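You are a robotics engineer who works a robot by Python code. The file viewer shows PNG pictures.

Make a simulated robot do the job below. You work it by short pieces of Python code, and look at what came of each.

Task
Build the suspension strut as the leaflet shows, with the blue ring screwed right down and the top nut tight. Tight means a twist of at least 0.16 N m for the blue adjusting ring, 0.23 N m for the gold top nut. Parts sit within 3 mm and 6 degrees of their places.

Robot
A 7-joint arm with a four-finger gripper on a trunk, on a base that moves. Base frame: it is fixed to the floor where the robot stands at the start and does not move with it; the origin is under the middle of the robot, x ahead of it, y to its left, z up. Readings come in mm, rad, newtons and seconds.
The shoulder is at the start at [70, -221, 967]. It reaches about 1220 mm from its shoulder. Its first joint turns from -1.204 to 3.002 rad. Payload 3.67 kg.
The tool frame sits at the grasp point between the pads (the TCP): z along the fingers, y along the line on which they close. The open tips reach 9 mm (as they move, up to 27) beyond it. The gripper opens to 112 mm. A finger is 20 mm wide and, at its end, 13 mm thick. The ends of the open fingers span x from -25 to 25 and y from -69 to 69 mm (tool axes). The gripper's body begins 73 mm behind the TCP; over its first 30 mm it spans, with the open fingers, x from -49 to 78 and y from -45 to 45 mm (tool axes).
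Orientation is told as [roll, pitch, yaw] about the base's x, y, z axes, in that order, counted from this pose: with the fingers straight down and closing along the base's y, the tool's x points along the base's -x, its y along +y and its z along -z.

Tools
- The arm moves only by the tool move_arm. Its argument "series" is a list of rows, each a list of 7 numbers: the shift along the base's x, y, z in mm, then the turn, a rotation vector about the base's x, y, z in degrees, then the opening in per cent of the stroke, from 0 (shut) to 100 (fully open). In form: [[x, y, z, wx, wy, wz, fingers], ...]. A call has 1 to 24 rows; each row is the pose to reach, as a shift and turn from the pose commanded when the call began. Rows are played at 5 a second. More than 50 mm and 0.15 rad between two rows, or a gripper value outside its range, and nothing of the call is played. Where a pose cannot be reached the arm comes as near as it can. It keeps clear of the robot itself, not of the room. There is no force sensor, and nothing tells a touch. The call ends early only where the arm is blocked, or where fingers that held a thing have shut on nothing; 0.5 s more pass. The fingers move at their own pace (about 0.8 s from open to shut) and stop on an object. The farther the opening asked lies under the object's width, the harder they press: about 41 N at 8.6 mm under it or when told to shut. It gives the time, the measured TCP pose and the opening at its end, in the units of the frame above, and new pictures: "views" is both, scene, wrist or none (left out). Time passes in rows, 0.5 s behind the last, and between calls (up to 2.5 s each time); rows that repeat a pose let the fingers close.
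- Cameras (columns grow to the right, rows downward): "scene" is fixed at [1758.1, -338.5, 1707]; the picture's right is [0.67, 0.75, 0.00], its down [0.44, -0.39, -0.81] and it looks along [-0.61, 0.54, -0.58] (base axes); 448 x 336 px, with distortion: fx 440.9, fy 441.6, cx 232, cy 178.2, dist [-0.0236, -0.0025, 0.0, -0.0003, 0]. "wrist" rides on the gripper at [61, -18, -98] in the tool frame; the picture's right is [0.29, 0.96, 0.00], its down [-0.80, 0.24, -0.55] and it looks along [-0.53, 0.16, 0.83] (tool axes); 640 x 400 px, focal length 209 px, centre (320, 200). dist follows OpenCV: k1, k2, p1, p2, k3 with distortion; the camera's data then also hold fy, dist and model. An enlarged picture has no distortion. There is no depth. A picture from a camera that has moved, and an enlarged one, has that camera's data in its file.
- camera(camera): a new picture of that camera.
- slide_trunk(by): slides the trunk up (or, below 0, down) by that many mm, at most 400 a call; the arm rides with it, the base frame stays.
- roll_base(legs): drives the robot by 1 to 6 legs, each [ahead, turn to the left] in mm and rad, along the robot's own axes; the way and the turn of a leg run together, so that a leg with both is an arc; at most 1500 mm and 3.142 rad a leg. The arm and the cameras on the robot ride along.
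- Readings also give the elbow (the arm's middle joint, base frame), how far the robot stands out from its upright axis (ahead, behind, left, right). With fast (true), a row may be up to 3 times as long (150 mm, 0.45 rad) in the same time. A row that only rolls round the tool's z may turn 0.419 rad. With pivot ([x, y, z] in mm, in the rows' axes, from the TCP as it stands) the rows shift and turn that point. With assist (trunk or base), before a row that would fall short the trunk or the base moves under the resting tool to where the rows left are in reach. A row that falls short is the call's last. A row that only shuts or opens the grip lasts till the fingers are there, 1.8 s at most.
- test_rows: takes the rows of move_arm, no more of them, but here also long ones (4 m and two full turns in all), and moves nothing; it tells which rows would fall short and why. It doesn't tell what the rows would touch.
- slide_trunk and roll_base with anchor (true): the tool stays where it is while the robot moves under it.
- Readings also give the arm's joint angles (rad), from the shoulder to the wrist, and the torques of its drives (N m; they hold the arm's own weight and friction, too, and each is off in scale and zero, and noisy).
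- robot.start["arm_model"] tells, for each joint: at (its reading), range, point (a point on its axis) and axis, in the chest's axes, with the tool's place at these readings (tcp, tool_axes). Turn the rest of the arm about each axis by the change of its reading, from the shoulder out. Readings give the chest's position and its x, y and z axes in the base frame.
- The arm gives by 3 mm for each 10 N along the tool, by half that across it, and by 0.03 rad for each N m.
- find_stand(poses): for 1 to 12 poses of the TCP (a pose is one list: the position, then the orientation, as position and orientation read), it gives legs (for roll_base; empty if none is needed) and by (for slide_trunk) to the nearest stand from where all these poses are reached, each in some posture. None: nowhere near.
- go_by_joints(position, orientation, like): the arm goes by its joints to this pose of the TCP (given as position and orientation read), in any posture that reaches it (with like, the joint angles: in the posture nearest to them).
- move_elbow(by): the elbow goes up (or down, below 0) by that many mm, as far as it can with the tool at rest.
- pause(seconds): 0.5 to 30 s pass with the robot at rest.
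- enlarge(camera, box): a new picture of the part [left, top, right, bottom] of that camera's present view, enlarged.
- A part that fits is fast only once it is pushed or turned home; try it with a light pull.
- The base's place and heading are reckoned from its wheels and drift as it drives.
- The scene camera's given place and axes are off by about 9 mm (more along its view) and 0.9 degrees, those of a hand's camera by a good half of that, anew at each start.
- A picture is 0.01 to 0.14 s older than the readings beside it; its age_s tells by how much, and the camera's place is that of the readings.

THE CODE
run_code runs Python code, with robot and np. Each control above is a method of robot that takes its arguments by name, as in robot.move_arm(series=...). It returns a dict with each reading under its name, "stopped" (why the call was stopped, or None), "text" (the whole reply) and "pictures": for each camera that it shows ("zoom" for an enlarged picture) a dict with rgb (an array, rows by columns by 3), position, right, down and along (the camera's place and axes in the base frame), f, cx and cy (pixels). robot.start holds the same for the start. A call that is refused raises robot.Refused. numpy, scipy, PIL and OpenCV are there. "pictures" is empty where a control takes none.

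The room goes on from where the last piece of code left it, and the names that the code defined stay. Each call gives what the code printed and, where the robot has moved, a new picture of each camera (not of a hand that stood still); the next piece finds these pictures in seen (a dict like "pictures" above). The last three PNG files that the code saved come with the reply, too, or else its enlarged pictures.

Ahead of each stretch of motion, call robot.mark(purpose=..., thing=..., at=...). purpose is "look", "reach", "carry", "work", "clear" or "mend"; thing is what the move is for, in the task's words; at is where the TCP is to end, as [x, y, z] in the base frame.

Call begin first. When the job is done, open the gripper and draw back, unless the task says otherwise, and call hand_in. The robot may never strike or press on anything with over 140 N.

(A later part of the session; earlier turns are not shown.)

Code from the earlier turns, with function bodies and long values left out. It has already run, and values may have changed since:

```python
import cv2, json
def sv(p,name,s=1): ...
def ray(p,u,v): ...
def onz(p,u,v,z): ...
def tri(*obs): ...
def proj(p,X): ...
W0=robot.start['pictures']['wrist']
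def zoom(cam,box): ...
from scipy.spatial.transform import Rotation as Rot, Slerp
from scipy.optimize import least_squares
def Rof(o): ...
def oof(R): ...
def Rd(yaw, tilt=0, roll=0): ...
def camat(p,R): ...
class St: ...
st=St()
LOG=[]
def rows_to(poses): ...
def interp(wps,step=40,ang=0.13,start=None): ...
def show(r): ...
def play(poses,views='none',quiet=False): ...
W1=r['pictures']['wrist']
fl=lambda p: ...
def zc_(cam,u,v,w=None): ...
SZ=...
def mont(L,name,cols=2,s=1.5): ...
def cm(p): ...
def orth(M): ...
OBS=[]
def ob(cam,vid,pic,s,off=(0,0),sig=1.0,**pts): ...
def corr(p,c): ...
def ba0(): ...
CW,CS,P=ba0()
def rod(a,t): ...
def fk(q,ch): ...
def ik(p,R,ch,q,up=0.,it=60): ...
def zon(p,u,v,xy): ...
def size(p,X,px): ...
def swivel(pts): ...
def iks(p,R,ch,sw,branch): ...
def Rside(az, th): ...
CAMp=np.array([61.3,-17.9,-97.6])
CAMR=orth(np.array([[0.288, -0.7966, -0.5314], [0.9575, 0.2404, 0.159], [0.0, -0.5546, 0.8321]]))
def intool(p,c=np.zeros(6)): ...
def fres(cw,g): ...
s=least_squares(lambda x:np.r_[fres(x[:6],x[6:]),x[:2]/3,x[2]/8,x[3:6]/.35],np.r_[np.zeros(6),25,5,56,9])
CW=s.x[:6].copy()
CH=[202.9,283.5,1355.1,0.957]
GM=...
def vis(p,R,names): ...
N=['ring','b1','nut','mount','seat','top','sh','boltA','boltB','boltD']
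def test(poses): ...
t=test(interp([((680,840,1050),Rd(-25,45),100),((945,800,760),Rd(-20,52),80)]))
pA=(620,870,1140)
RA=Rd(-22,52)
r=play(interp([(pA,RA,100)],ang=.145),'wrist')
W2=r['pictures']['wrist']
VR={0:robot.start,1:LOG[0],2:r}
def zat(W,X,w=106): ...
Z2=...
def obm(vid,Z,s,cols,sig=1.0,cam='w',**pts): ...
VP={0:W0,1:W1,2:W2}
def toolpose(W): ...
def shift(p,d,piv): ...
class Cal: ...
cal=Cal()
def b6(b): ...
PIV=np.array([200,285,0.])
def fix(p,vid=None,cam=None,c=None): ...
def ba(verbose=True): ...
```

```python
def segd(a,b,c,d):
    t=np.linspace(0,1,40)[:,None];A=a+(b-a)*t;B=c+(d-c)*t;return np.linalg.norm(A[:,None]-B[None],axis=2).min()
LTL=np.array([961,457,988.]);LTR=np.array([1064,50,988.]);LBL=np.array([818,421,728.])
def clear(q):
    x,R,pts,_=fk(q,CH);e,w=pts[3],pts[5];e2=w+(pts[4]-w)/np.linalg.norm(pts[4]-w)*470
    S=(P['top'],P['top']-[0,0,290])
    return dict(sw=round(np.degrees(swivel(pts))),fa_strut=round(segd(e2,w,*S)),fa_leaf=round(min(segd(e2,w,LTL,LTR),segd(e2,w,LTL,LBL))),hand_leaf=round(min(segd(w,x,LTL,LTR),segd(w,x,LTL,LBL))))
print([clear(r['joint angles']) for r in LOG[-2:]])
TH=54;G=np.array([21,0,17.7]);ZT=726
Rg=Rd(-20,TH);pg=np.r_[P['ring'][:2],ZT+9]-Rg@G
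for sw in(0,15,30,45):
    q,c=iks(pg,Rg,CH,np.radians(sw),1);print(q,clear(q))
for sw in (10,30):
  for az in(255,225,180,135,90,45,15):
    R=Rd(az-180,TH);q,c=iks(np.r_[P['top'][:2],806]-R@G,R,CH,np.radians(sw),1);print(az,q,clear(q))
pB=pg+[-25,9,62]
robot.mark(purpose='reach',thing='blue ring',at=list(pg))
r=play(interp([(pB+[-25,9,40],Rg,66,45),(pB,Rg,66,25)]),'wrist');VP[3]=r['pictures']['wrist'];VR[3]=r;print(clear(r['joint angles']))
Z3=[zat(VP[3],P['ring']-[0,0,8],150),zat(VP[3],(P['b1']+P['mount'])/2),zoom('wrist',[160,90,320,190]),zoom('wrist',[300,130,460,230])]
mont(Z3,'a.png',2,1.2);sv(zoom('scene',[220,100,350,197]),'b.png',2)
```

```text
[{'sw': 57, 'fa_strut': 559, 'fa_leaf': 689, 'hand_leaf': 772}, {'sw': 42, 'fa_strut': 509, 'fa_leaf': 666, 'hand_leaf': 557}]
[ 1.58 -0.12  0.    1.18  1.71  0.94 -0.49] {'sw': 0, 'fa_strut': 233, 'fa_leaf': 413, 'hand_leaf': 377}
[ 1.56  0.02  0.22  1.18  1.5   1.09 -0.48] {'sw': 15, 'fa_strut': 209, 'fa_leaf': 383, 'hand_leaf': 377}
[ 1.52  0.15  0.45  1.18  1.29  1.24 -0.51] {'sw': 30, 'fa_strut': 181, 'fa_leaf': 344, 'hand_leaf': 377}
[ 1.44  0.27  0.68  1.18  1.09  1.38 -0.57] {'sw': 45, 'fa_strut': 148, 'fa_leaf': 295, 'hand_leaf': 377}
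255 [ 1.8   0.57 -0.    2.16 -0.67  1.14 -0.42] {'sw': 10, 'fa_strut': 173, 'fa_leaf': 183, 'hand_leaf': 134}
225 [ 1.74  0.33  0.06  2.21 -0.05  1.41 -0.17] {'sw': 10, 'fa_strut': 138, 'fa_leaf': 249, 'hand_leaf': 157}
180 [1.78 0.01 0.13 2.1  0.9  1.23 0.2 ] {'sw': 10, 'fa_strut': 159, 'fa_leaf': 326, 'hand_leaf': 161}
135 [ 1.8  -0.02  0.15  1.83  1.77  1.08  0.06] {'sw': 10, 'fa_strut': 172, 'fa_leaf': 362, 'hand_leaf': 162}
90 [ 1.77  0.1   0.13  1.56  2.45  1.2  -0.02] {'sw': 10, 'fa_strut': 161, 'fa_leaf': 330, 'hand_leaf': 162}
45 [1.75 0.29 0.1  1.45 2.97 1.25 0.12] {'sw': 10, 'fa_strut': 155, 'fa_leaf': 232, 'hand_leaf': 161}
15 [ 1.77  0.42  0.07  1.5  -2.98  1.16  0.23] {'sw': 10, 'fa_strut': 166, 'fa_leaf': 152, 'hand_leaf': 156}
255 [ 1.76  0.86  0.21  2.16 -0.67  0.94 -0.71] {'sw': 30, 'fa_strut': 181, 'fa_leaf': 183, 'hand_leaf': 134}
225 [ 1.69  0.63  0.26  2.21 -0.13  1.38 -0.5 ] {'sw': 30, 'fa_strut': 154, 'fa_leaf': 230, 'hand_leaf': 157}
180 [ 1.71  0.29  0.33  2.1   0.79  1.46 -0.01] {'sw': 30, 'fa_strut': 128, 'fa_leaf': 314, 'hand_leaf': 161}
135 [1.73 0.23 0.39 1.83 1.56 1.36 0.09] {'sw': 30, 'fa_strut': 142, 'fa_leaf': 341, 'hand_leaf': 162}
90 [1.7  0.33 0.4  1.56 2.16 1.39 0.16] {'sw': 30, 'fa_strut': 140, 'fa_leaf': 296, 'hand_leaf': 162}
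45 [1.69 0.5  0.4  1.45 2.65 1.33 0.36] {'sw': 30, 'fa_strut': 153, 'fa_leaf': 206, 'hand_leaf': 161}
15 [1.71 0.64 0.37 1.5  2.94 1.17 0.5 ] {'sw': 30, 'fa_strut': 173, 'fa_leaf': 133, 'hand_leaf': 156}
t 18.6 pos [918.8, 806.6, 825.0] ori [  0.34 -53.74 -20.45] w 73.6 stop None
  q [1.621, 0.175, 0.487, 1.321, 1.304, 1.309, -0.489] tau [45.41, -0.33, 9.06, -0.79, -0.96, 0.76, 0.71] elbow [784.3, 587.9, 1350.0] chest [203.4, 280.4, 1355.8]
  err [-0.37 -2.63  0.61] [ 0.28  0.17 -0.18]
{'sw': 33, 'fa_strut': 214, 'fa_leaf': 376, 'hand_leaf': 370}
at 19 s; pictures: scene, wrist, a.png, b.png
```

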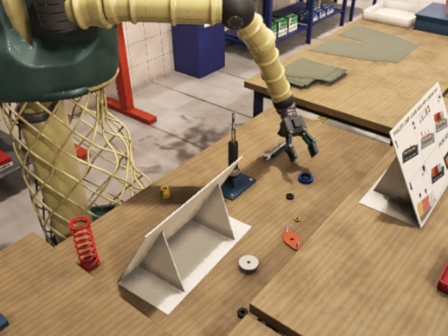

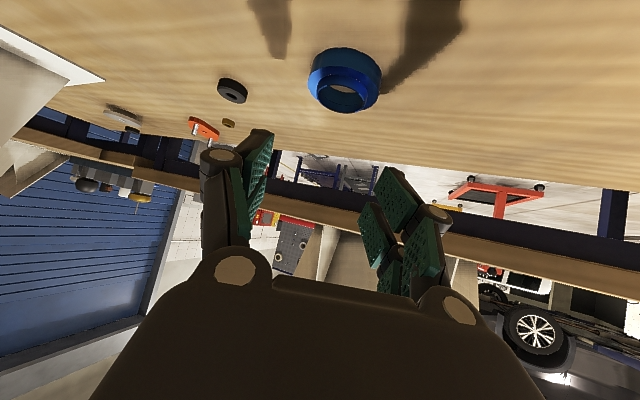

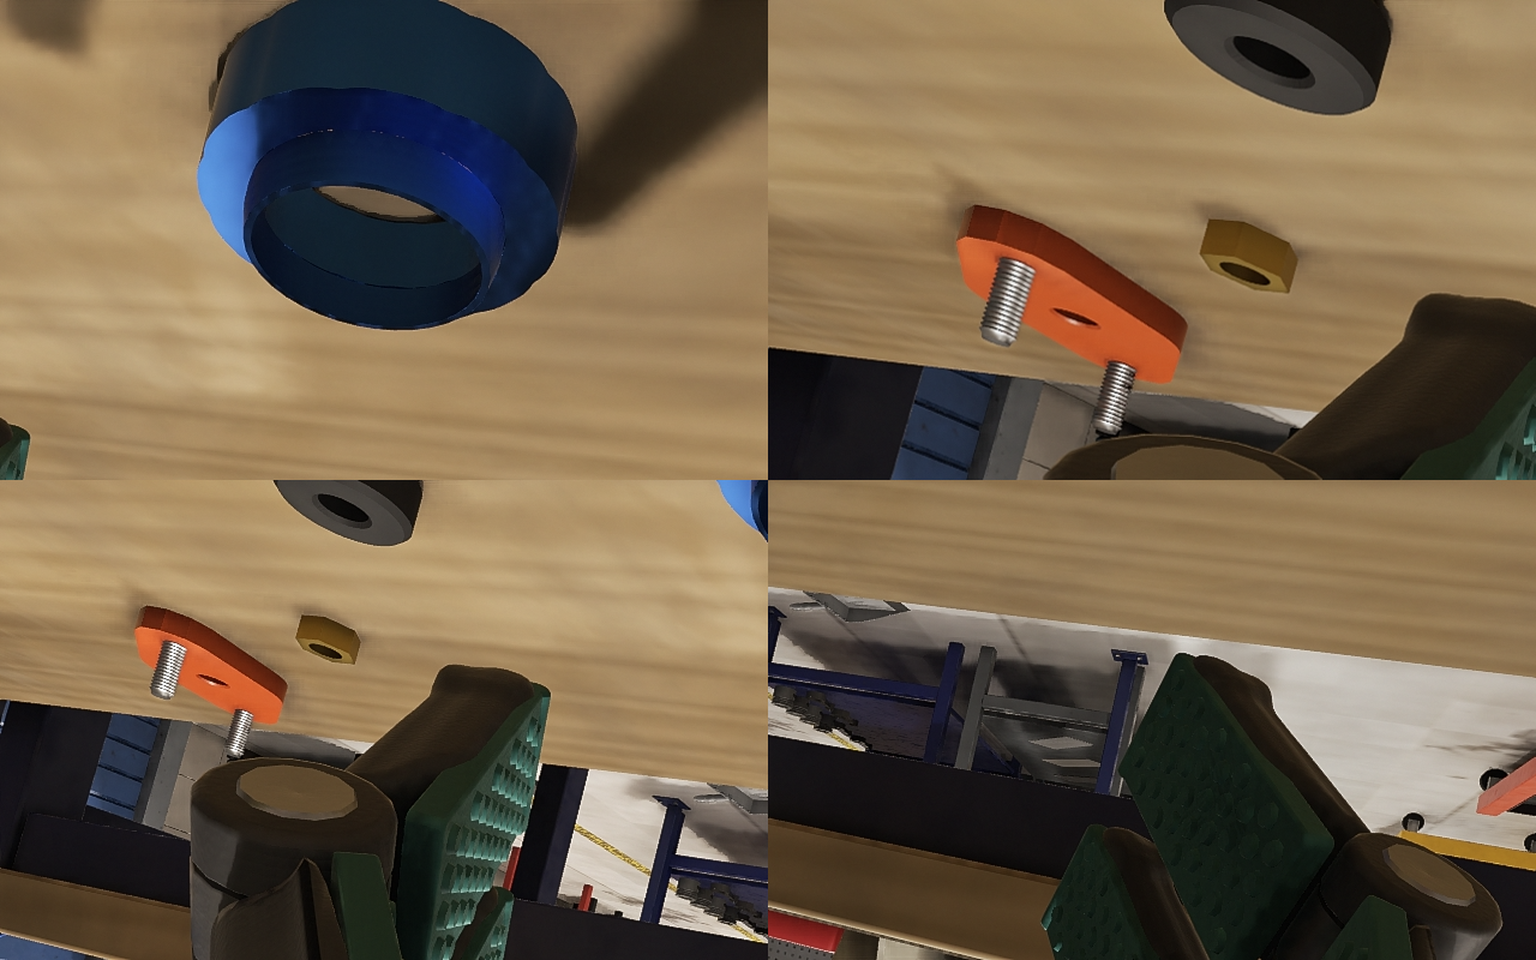

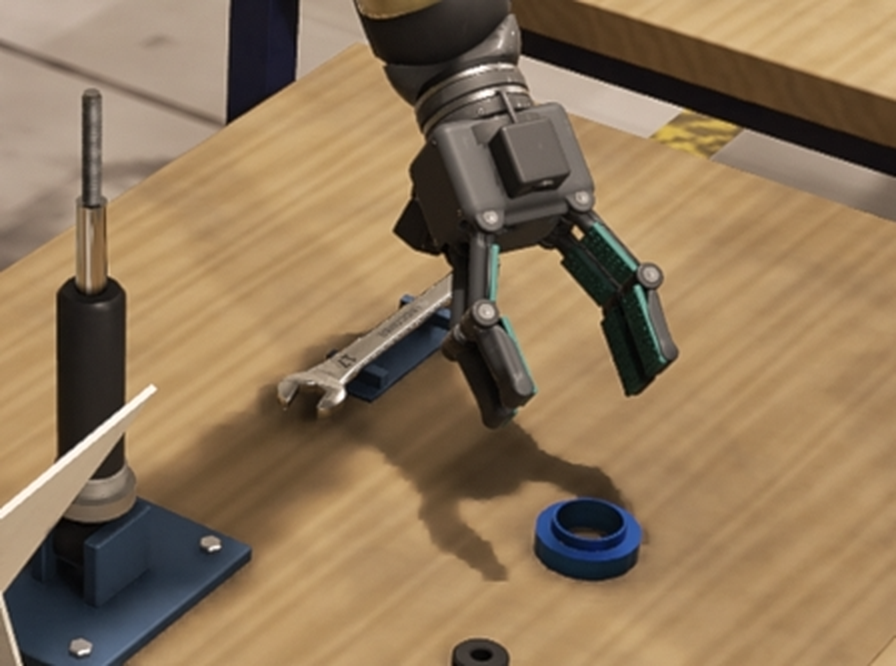

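```python
from scipy.ndimage import map_coordinates, gaussian_filter
def projN(p,X):
    q=np.atleast_2d(X)-p['position'];d=q@p['along'];return np.c_[p['cx']+p['f']*(q@p['right'])/d,p['cy']+p.get('fy',p['f'])*(q@p['down'])/d]
def circ(c,r,n=(0,0,1),N=120,a=None):
    n=np.array(n,float);n/=np.linalg.norm(n);u=np.cross([0,1,0],n);u/=np.linalg.norm(u);v=np.cross(n,u)
    a=np.linspace(0,2*np.pi,N,endpoint=False) if a is None else a
    return np.array(c)+r*(np.cos(a)[:,None]*u+np.sin(a)[:,None]*v)
def over(p,sets,s=2,gam=1.):
    im=cv2.resize((255*(p['rgb']/255.)**gam).astype(np.uint8),None,fx=s,fy=s,interpolation=cv2.INTER_CUBIC);cols=[(0,255,0),(255,0,255),(0,255,255),(255,255,0),(255,80,80),(255,255,255)]
    for i,X in enumerate(sets):
        for u,v in projN(p,X)*s:
            if abs(u)<1e4 and abs(v)<1e4:cv2.circle(im,(int(round((u-.5)*16)),int(round((v-.5)*16))),14,cols[i%6],-1,cv2.LINE_AA,4)
    return im
def cfit(p,px,z=None,r=None,n=(0,0,1),c0=None):
    # circle through picture points; give z (plane offset along n) or r
    n=np.array(n,float);o=p['position'];D=np.array([ray(p,*q)[1] for q in px]);zz=z if z is not None else o@n+100*np.sign(D[0]@n)
    X=o+D*((zz-o@n)/(D@n))[:,None];u=np.cross([0,1,0],n);u/=np.linalg.norm(u);v=np.cross(n,u);Y=np.c_[X@u,X@v]
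    m=Y.mean(0);k=np.linalg.lstsq(np.c_[2*(Y-m),np.ones(len(Y))],((Y-m)**2).sum(1),rcond=None)[0];r0=np.sqrt(k[2]+k[0]**2+k[1]**2)
    s=least_squares(lambda x:np.linalg.norm(Y-x[:2],axis=1)-x[2],[*(m+k[:2]),r0],loss='soft_l1',f_scale=r0*.005);x=s.x;c=x[0]*u+x[1]*v+zz*n;e=np.median(abs(s.fun))
    if z is None:return o+(c-o)*r/x[2],r,e*r/x[2]
    return c,x[2],e
def edges(p,X,w=5,keep=None,sg=.8):
    uv=projN(p,X);t=np.roll(uv,-1,0)-np.roll(uv,1,0);nn=np.c_[t[:,1],-t[:,0]];nn/=np.linalg.norm(nn,axis=1)[:,None]
    im=gaussian_filter(np.sqrt(p['rgb']/255.),(sg,sg,0));k=np.arange(-w,w+.01,.25);out=[];H,W=im.shape[:2]
    for i,(q,m) in enumerate(zip(uv,nn)):
        if (keep is not None and not keep[i]) or not(w<q[0]<W-w and w<q[1]<H-w):continue
        L=q+k[:,None]*m;val=np.stack([map_coordinates(im[...,c],[L[:,1]-.5,L[:,0]-.5],order=1) for c in range(3)],1)
        g=np.linalg.norm(gaussian_filter(val,(2,0),order=(1,0),mode='nearest'),axis=1);j=g.argmax()
        if 0<j<len(k)-1:out.append([*L[j],g[j]])
    out=np.array(out);return out[out[:,2]>.35*np.median(out[:,2]),:2]
def refine(p,c,r,ws=(6,3,2),n=(0,0,1),keep=None):
    for w in ws:
        px=edges(p,circ(c,r,n),w,keep);c,r,e=cfit(p,px,z=np.dot(c,n),n=n)
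    return c,r,e
a=fix(Z3[0],3)
px=np.array([(243,232),(256,268),(300,305),(400,329),(460,316),(489,278),(462,230),(400,193),(330,180),(270,195)])/1.2
c,rr,e=cfit(a,px,z=P['ring'][2]);print(c,rr,e);ob('w',3,Z3[0],1,sig=1.5,ring=tuple(proj(a,c)))
obm(3,Z3,1.2,2,b1=(1271,58),nut=(1245,273),mount=(1076,318),studA=(997,339),studB=(1106,430))
ba()
def ony(p,u,v,y):
    o,d=ray(p,u,v);return o+d*(y-o[1])/d[1]
def onx(p,u,v,x):
    o,d=ray(p,u,v);return o+d*(x-o[0])/d[0]
print('tips',ony(intool(Z3[2],cal.cw),551/1.2,(689-480)/1.2,-36.8),onx(intool(Z3[2],cal.cw),551/1.2,(689-480)/1.2,25))
for x,(u,v) in zip((25,5,-5,-25),[(1178,653),(1119,769),(1092,826),(1039,921)]):print(onx(intool(Z3[3],cal.cw),(u-768)/1.2,(v-480)/1.2,x))
c=P['ring'];a=fix(Z3[0],3)
sv(over(a,[circ(c,20.2),circ(c-[0,0,6],20.2),circ(c-[0,0,6],29),circ(c-[0,0,22],29),circ(c-[0,0,22],18)],2,.7),'a.png')
```

```text
[938.55 799.08 747.57] 18.252806220073214 0.0880719001964625
cost 27.9 dof 73 cw [ -1.84  -0.15 -12.22   0.6    0.24   0.15] [0.3  0.36 0.96 0.08 0.1  0.06] cs [ 5.52 -3.76  4.73 -0.18  0.79  0.52] b [-0.52  0.57  0.56]
 view 0 [ 0.13  0.18  0.41  0.05 -0.06  0.01]
 view 1 [-0.15 -0.24  0.12  0.03  0.14 -0.01]
 view 2 [-0.35 -0.33 -1.01 -0.08  0.   -0.03]
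 view 3 [ 0.35  0.32  0.45 -0.02 -0.03  0.  ]
  b1 [982.21 672.7  731.97] [1.52 0.9  1.  ]
  b2 [1232.92  204.32  731.94] [2.43 1.98 1.  ]
  boltA [765.15 506.05 736.4 ] [1.58 1.33 1.04]
  boltB [744.79 620.13 736.41] [1.38 1.23 1.04]
  boltC [839.99 519.33 736.4 ] [1.61 1.18 1.04]
  boltD [819.57 633.75 736.4 ] [1.6  1.12 1.04]
  bump [672.8  348.6  755.49] [1.94 1.6  1.35]
  mount [1133.51  512.69  728.6 ] [1.91 1.28 1.03]
  nut [1080.25  600.42  728.77] [1.74 1.07 1.01]
  ring [948.66 797.29 742.06] [1.51 0.63 1.06]
  seat [1119.06  335.54  738.57] [2.12 1.64 1.08]
  sh [792.36 569.84 961.37] [1.49 1.14 0.69]
  spring [793.34 -11.59 886.04] [2.81 2.29 1.26]
  studA [1098.1   525.79  748.44] [1.84 1.26 0.97]
  studB [1168.98  499.65  748.46] [2.02 1.35 0.98]
  top [ 792.36  569.81 1020.36] [1.49 1.14 0.61]
tips [ 26.68 -36.8   17.71] [ 25.   -37.42  22.87]
[25.   37.74 22.59]
[ 5.   38.05 23.26]
[-5.   37.75 21.96]
[-25.    37.06  22.03]
at 19 s; pictures: a.png
```

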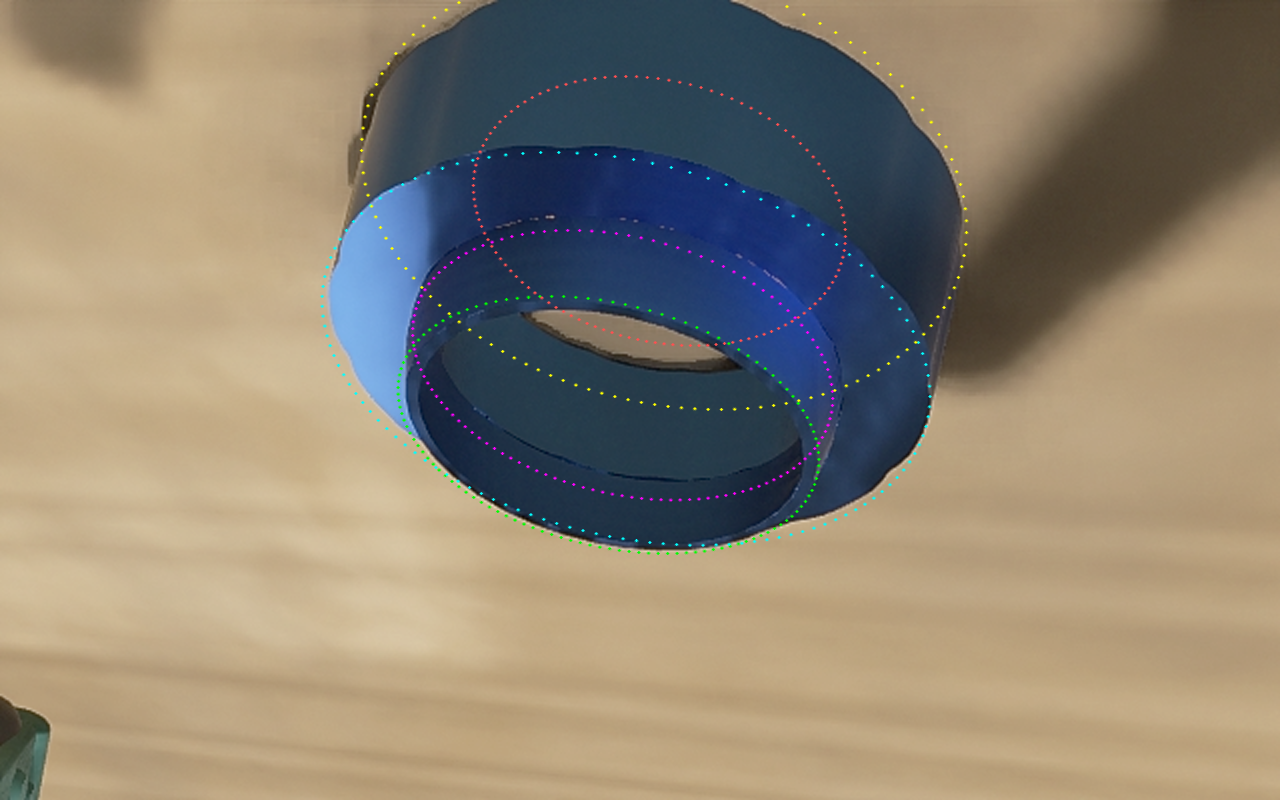

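```python
def meas(r,W=None):
    W=W or r['pictures'].get('wrist');p=np.array(r['position']);R=Rof(r['orientation'])
    if W is not None:
        p2,R2=toolpose(W);p=(p+p2)/2;R=orth(R+R2)
    return p,R
def rebase(r,k=1.,W=None):
    p,R=meas(r,W);dp=p-st.p;dr=Rot.from_matrix(R@st.R.T).as_rotvec();print('rebase',dp,np.degrees(dr))
    st.p=st.p+k*dp;st.R=Rot.from_rotvec(k*dr).as_matrix()@st.R
def tipz(w): return 27-52+np.sqrt(52**2-(w/2-16.4)**2)
print(toolpose(VP[3])[0]-VR[3]['position'])
rebase(VR[3]);st.p+=cal.v[3][:3]*.5
ZT=720.6;G=np.array([22.3,0,19.9]);pg=np.r_[P['ring'][:2]+[0.2,0],ZT+8]-Rg@G;print(pg)
r=play(interp([(pg+[-4,1.5,20],Rg,66,22),(pg,Rg,66,10)]),'wrist');VP[4]=r['pictures']['wrist'];VR[4]=r;print(toolpose(VP[4])[0]-st.p)
z4=zoom('wrist',[230,110,430,235]);a=fix(z4,4);c=P['ring']
sv(over(a,[circ(c,19.7),circ(c-[0,0,7],28.5),circ(c-[0,0,21.4],28.5)],2,.7),'a.png');sv(zc_('scene',298,168),'b.png',2)
```

```text
[-2.43  0.25  1.42]
rebase [-1.58 -2.5   1.32] [ 0.22  0.27 -0.16]
[946.05 798.32 758.34]
t 20.3 pos [948.7, 800.2, 755.5] ori [  0.   -54.2  -19.77] w 73.6 stop None
  q [1.496, 0.162, 0.463, 1.159, 1.274, 1.248, -0.524] tau [47.09, 0.11, 6.8, -1.92, -1.03, 0.54, 0.4] elbow [772.3, 588.6, 1285.5] chest [203.3, 280.2, 1355.8]
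  err [ 2.65  1.88 -2.84] [-0.07 -0.19  0.23]
[ 1.33  2.41 -2.56]
at 20 s; pictures: scene, wrist, a.png, b.png
```

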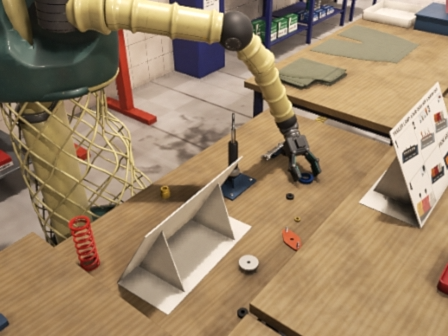

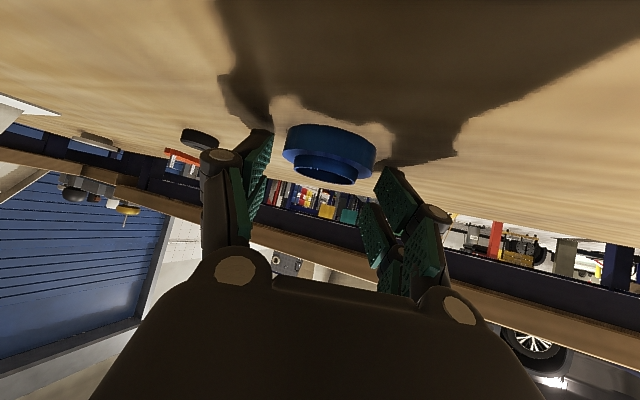

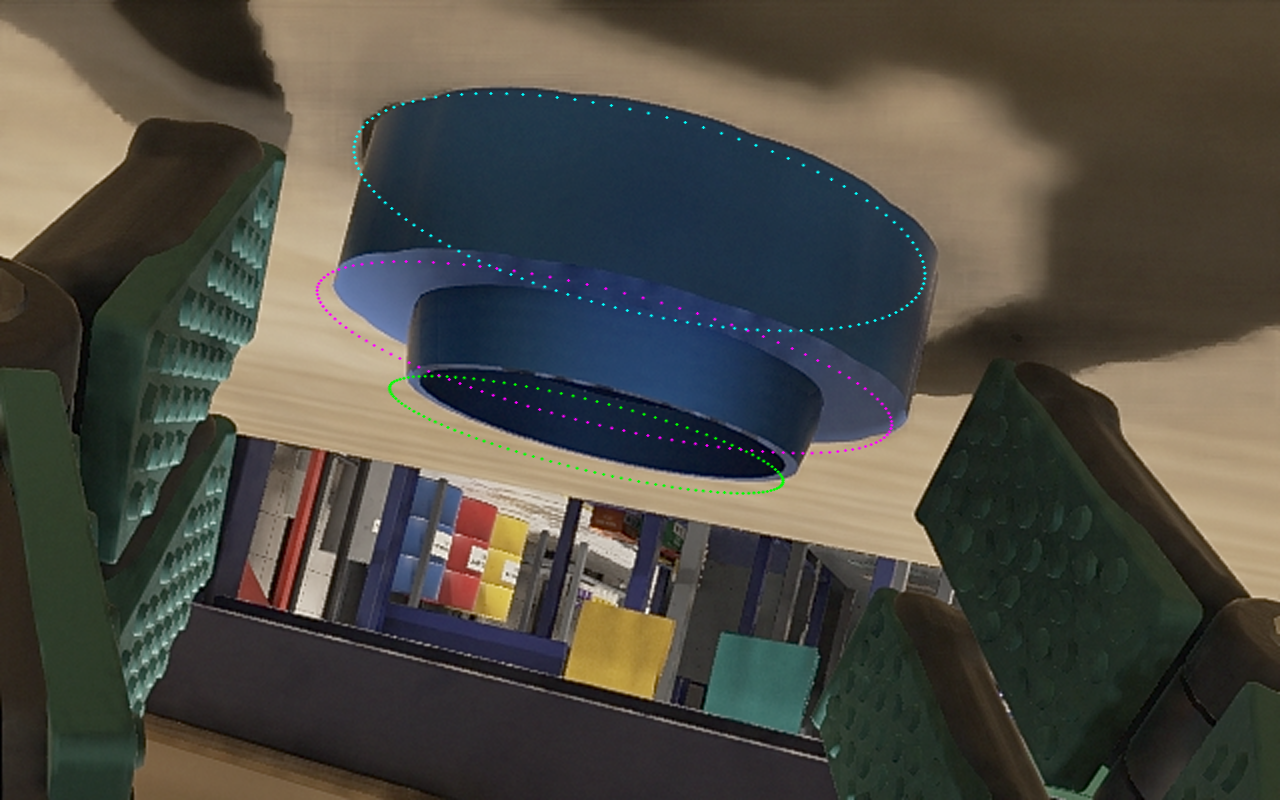

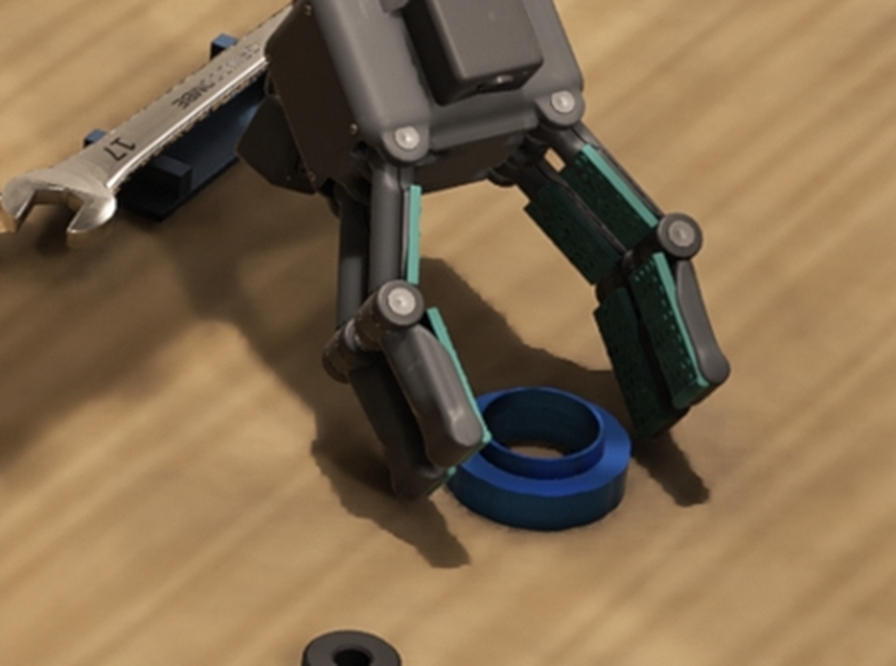

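```python
print(toolpose(seen['wrist'])[0]-st.p,toolpose(z4)[0]-st.p)
up=lambda R=None:(st.R if R is None else R).T@np.array([0,0,1.])
T=intool(z4,cal.cw)
px=np.array([(407,378),(430,403),(520,441),(640,471),(740,481),(790,477),(800,462),(770,437),(690,406),(580,377),(480,363),(430,364)])/2
c,rr,e=cfit(T,px,r=19.7,n=up());print('spigot top in tool',c,e)
a=fix(z4,4);cw_,rr,e=cfit(a,px,r=19.7);print(cw_,P['ring'])
px=np.array([(336,280),(360,258),(430,248),(560,262),(700,295),(850,360),(908,412),(880,436),(830,442),(380,327)])/2
c2,rr,e=cfit(T,px,r=28.5,n=up());print('flange top',c2,e,cfit(a,px,r=28.5)[0])
print('ring centre rel G, world axes',st.R@(c-13.5*up()-G), st.R@(c2-6.5*up()-G))
```

```text
[ 1.33  2.41 -2.56] [ 1.33  2.41 -2.56]
spigot top in tool [12.36 -2.04  7.95] 0.4459430324333221
[945.35 799.17 741.24] [948.66 797.29 742.06]
flange top [16.33 -1.28 15.6 ] 0.1167416043950055 [949.95 798.43 733.33]
ring centre rel G, world axes [-4.29 -0.61  1.56] [-0.41 -1.21  0.85]
at 20 s; pictures: none, as the robot has not moved
```

```python
p1=st.p+[-.8,-1,1.3]
r=play([(p1,Rg,58),(p1,Rg,40),(p1,Rg,40)])
robot.mark(purpose='carry',thing='blue ring',at=[792,567,836])
if 52<r['grip_width']<60:
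    def gp(g,R): return np.array(g,float)-R@G
    RI=Rd(70,TH);g0=p1+Rg@G
    wp=[(gp(g0+[0,0,20],Rg),Rg,None,20),(gp(g0+[-4,-4,60],Rg),Rg,None),(gp([915,760,985],Rd(5,TH)),Rd(5,TH),None,45),(gp([875,700,1055],Rd(25,TH)),Rd(25,TH),None),(gp([803,590,1055],Rd(63,TH)),Rd(63,TH),None,35),(gp([792.4,569.8,1043],RI),RI,None,12)]
    r=play(interp(wp),'wrist');VP[5]=r['pictures']['wrist'];VR[5]=r;print(toolpose(VP[5])[0]-st.p,clear(r['joint angles']))
    z5=zoom('wrist',[230,95,430,220]);sv(over(fix(z5,5),[circ(P['top'],4.2)],2,.7),'a.png');z5b=zoom('wrist',[240,0,440,125]);sv(over(fix(z5b,5),[circ(P['sh'],8)],2,.7),'b.png')
    s5=zc_('scene',234,112);sv(s5,'c.png',2)
```

```text
t 21.1 pos [946.8, 798.7, 756.7] ori [  0.   -54.2  -19.77] w 56.8 stop None
  q [1.501, 0.164, 0.463, 1.169, 1.274, 1.25, -0.52] tau [47.33, 0.47, 8.06, -0.94, -1.0, 0.67, 0.56] elbow [773.2, 586.8, 1286.7] chest [202.2, 281.9, 1356.2]
  err [ 1.55  1.38 -2.94] [-0.07 -0.19  0.23]
t 25.6 pos [793.0, 568.8, 1070.2] ori [  0.17 -54.26  70.13] w 56.8 stop None
  q [2.473, 0.813, -0.105, 2.485, -0.382, 0.808, -0.731] tau [21.21, -19.96, 10.02, 7.57, -1.27, 0.62, 0.56] elbow [879.7, 193.6, 1612.0] chest [202.6, 281.8, 1356.0]
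  err [ 1.62  1.81 -2.54] [0.28 0.01 0.27]
[ 1.08  3.13 -1.38] {'sw': 33, 'fa_strut': 253, 'fa_leaf': 317, 'hand_leaf': 219}
at 26 s; pictures: scene, wrist, a.png, b.png, c.png
```

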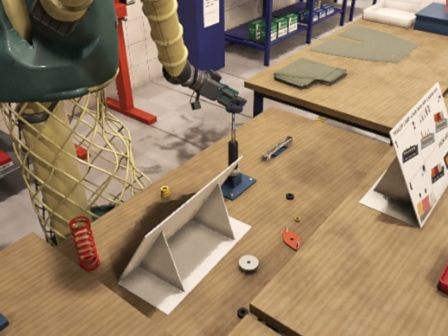

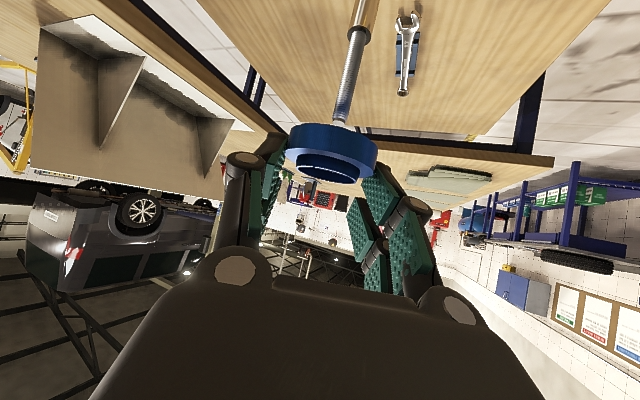

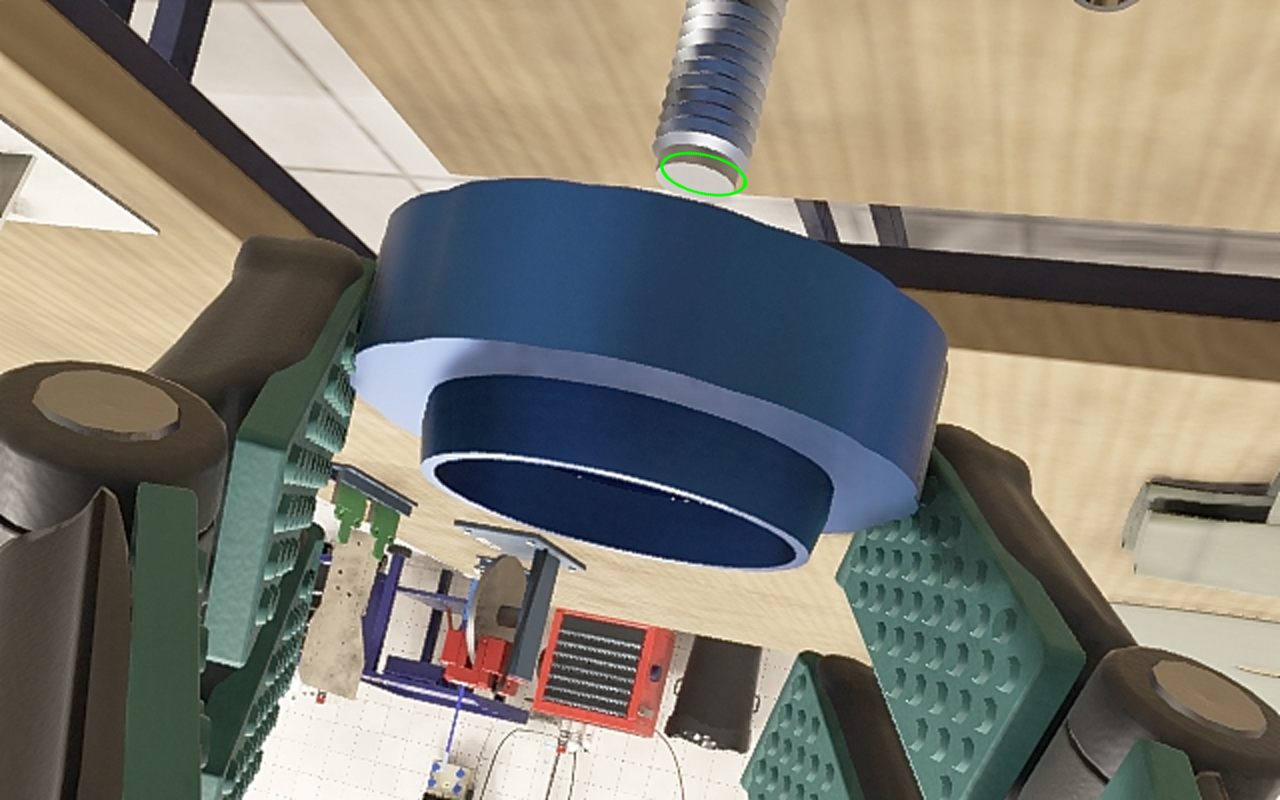

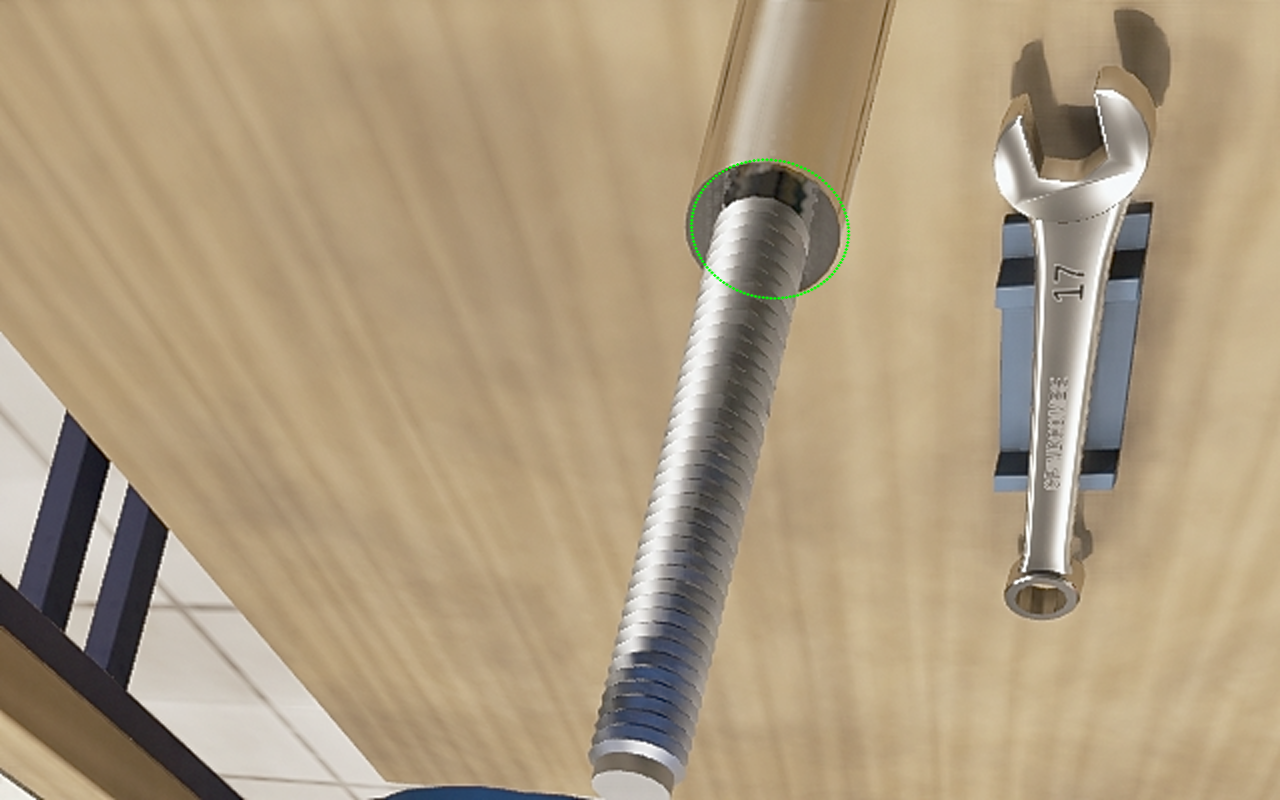

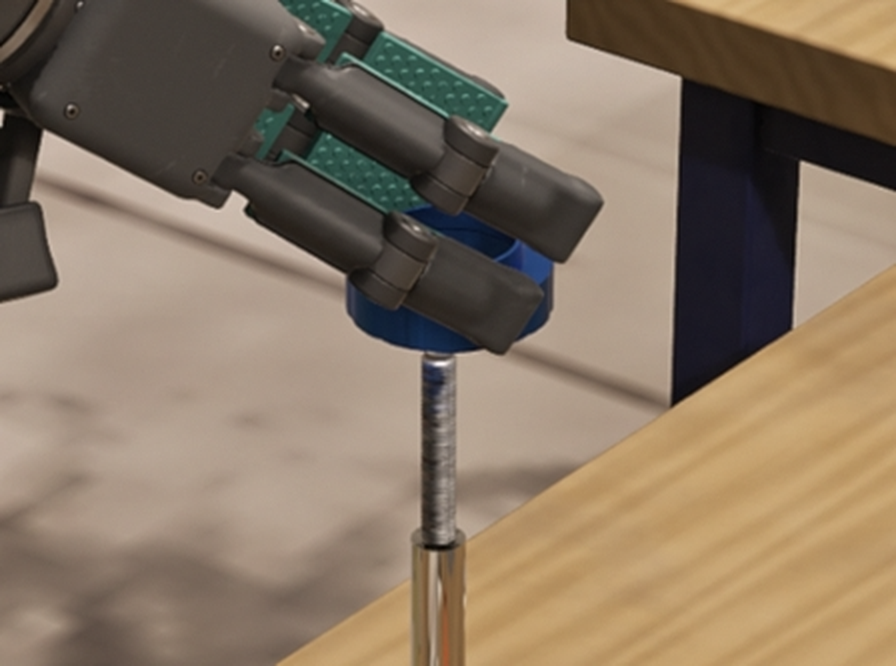

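```python
def dist2poly(uv,px):
    A=uv;B=np.roll(uv,-1,0);d=B-A;t=np.clip(((px[:,None]-A)*d).sum(2)/(d*d).sum(1),0,1);v=px[:,None]-(A+t[...,None]*d);D=np.linalg.norm(v,axis=2);j=D.argmin(1);i=np.arange(len(px))
    return D[i,j]*np.sign(v[i,j,0]*d[j,1]-v[i,j,1]*d[j,0])
def arc(p,c,r,n,mode,lim=75):
    X=circ(c,r,n);d=p['position']-c;n=np.array(n,float)/np.linalg.norm(n);d=d-n*(d@n);d/=np.linalg.norm(d);k=(X-c)@d/r
    return {'all':k>-2,'near':k>np.cos(np.radians(lim)),'far':k<-np.cos(np.radians(lim))}[mode]
def mfit(model,x0,prior,ws=(8,4,2,2),verbose=True):
    # model(x)-> list of (pic,centre,radius,normal,mode,lim)
    x=np.array(x0,float);x0=x.copy();prior=np.array(prior,float)
    for w in ws:
        E=[edges(p,circ(c,r,n),w,arc(p,c,r,n,m,l)) for p,c,r,n,m,l in model(x)]
        f=lambda x:np.r_[np.concatenate([dist2poly(projN(p,circ(c,r,n)),e) for (p,c,r,n,m,l),e in zip(model(x),E)]),(x-x0)/prior*.5]
        nd=sum(map(len,E))
        def g(x):
            r=f(x);r[:nd]=np.sign(r[:nd])*np.sqrt(np.log1p((r[:nd]/.5)**2))*.5;return r
        s=least_squares(g,x);x=s.x
    if verbose:print('fit',x,'med px',np.median(abs(s.fun)).round(2),[len(e) for e in E])
    return x
def draw(M,name,s=2,gam=.7):
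    pics=[]
    for m in M:
        if not any(m[0] is p for p in pics):pics.append(m[0])
    ims=[over(p,[circ(c,r,n,60) for q,c,r,n,_,_ in M if q is p],s,gam) for p in pics];h=max(i.shape[0] for i in ims)
    sv(np.hstack([np.pad(i,((0,h-i.shape[0]),(0,0),(0,0))) for i in ims]),name)
T=intool(z5,cal.cw);U=up()
def tilted(n,a,b):
    n=np.array(n,float);u=np.cross([0,1,0],n);u/=np.linalg.norm(u);v=np.cross(n,u);m=n+np.radians(a)*u+np.radians(b)*v;return m/np.linalg.norm(m)
def ringM(T,U):
    def m(x):
        n=tilted(U,x[3],x[4]);c=x[:3]
        return [(T,c,x[5],n,'all',0),(T,c,x[6],n,'all',0),(T,c-x[7]*n,28.45,n,'near',95),(T,c-x[8]*n,28.45,n,'near',70),(T,c-x[7]*n,x[9],n,'near',70)]
    return m
c,_,e=cfit(T,np.array([(420,466),(500,452),(640,471),(760,516),(809,553),(760,571),(620,556),(480,511)])/2,r=19.7,n=U);print(c,e)
xr=mfit(ringM(T,U),[*c,0,0,19.7,18.3,7.5,22,20.5],[5,5,5,3,3,.3,.3,1,1,.5],ws=(3,3,2,2))
draw(ringM(T,U)(xr),'a.png')
Tb=intool(z5b,cal.cw);p5,R5=toolpose(VP[5]);U5=up(R5)
def rodM(x):return [(Tb,x[:3],8,U5,'near',130),(T,x[:3]+U5*x[3],x[4],U5,'all',0)]
xs=mfit(rodM,[*(R5.T@(P['sh']-p5)),59.5,3.9],[5,5,5,2,.3],ws=(5,3,2));draw(rodM(xs),'b.png',1.5)
print('rod world',p5+R5@xs[:3],'ring-rod',R5@(xr[:3]-xs[:3]))
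```

```text
[12.75 -1.13  9.3 ] 0.3448511933558931
fit [11.94 -0.51 11.05  0.39 -0.07 19.52 18.12  6.92 23.14 21.09] med px 0.28 [102, 120, 59, 42, 35]
fit [89.39 -0.63 66.02 60.44  4.04] med px 0.2 [87, 89]
rod world [793.29 571.26 960.24] ring-rod [ 0.28  0.57 94.97]
at 26 s; pictures: a.png, b.png
```

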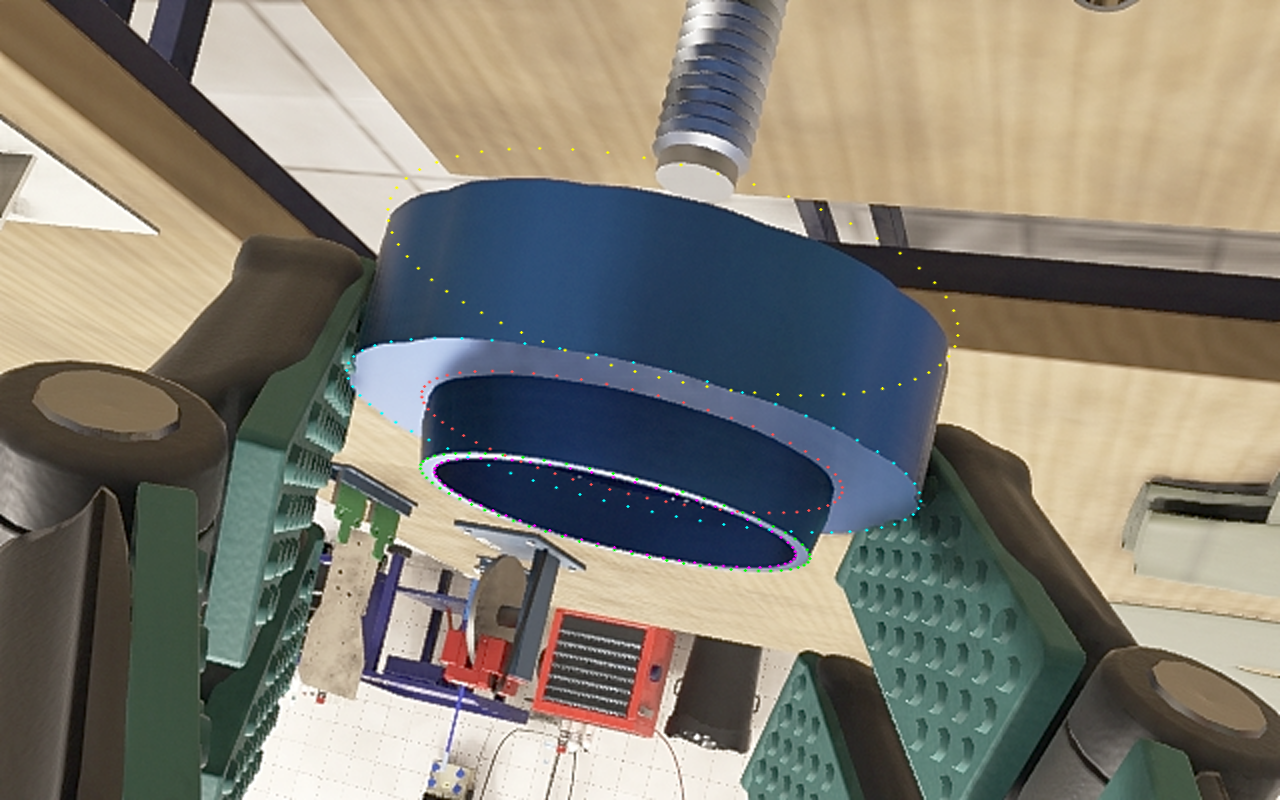

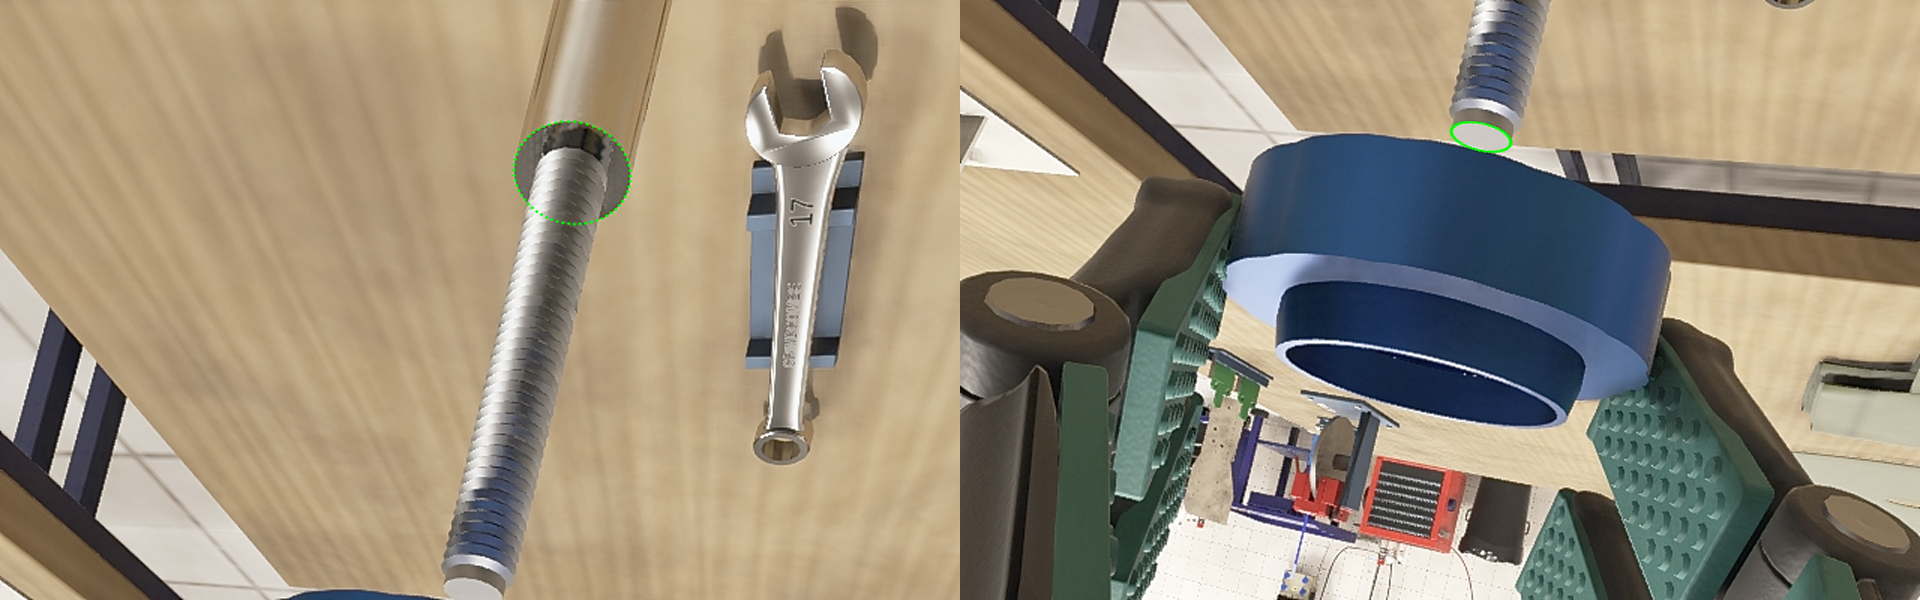

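```python
def ringM(T,U):
    def m(x):
        n=tilted(U,x[3],x[4]);c=x[:3]
        return [(T,c,x[5],n,'all',0),(T,c,x[6],n,'all',0),(T,c-x[7]*n,29.0,n,'near',95),(T,c-x[8]*n,29.0,n,'near',70)]
    return m
k=29/28.45;c=T['position']+(xr[:3]-T['position'])*k
xr=mfit(ringM(T,U),[*c,.39,0,19.52*k,18.12*k,7.05,21.2],[5,5,5,3,3,.3,.3,1,1],ws=(3,3,2,2));draw(ringM(T,U)(xr),'a.png',1)
ob('w',5,z5b,1,sig=.7,sh=tuple(proj(Tb,xs[:3])));ob('w',5,z5,1,sig=.7,top=tuple(proj(T,xs[:3]+U5*xs[3])))
ba(False);print(P['top'],P['sh'],cal.v[5])
d=R5@(xr[:3]-xs[:3]);print('ring-rod',d,d[:2]@[.666,.746])
RINGT=xr[:3].copy()
rebase(VR[5],.8)
RI=Rd(70,TH)
g=st.p+st.R@RINGT-[d[0],d[1],0];g[2]=915+22
r=play(interp([(g+[0,0,20]-RI@RINGT,RI,None,35),(g-RI@RINGT,RI,None,10)]),'wrist');VP[6]=r['pictures']['wrist'];VR[6]=r;print(toolpose(VP[6])[0]-st.p,clear(r['joint angles']))
z6=zoom('wrist',[210,60,470,222]);sv(z6,'b.png',2);s6=zc_('scene',234,140);sv(s6,'c.png',2)
```

```text
fit [10.61  0.01 13.78  0.34 -0.06 18.56 18.55  7.12 21.12] med px 0.02 [120, 120, 62, 40]
cost 30.0 dof 77 cw [ -1.9   -0.27 -12.01   0.56   0.26   0.15] [0.28 0.33 0.74 0.07 0.09 0.06] cs [ 6.22 -3.53  3.85 -0.17  0.78  0.49] b [-0.22 -0.25  0.58]
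[ 792.89  569.51 1020.75] [792.89 569.51 961.43] [-0.09  0.07 -0.78  0.01 -0.   -0.  ]
ring-rod [ 0.8   3.57 94.46] 3.1982814063951785
rebase [ 1.35  2.47 -1.96] [0.28 0.02 0.27]
t 27.1 pos [791.6, 565.3, 953.8] ori [  0.23 -53.92  69.9 ] w 56.8 stop None
  q [2.103, 0.867, 0.049, 2.36, -0.49, 0.935, -0.745] tau [23.99, -14.51, 9.74, 11.47, -1.35, 0.52, 0.49] elbow [925.2, 238.4, 1491.8] chest [202.4, 281.5, 1355.9]
  err [-0.03 -0.17  0.11] [-0.03  0.16  0.09]
[-0.63  0.75 -0.09] {'sw': 32, 'fa_strut': 191, 'fa_leaf': 254, 'hand_leaf': 178}
at 27 s; pictures: scene, wrist, a.png, b.png, c.png
```

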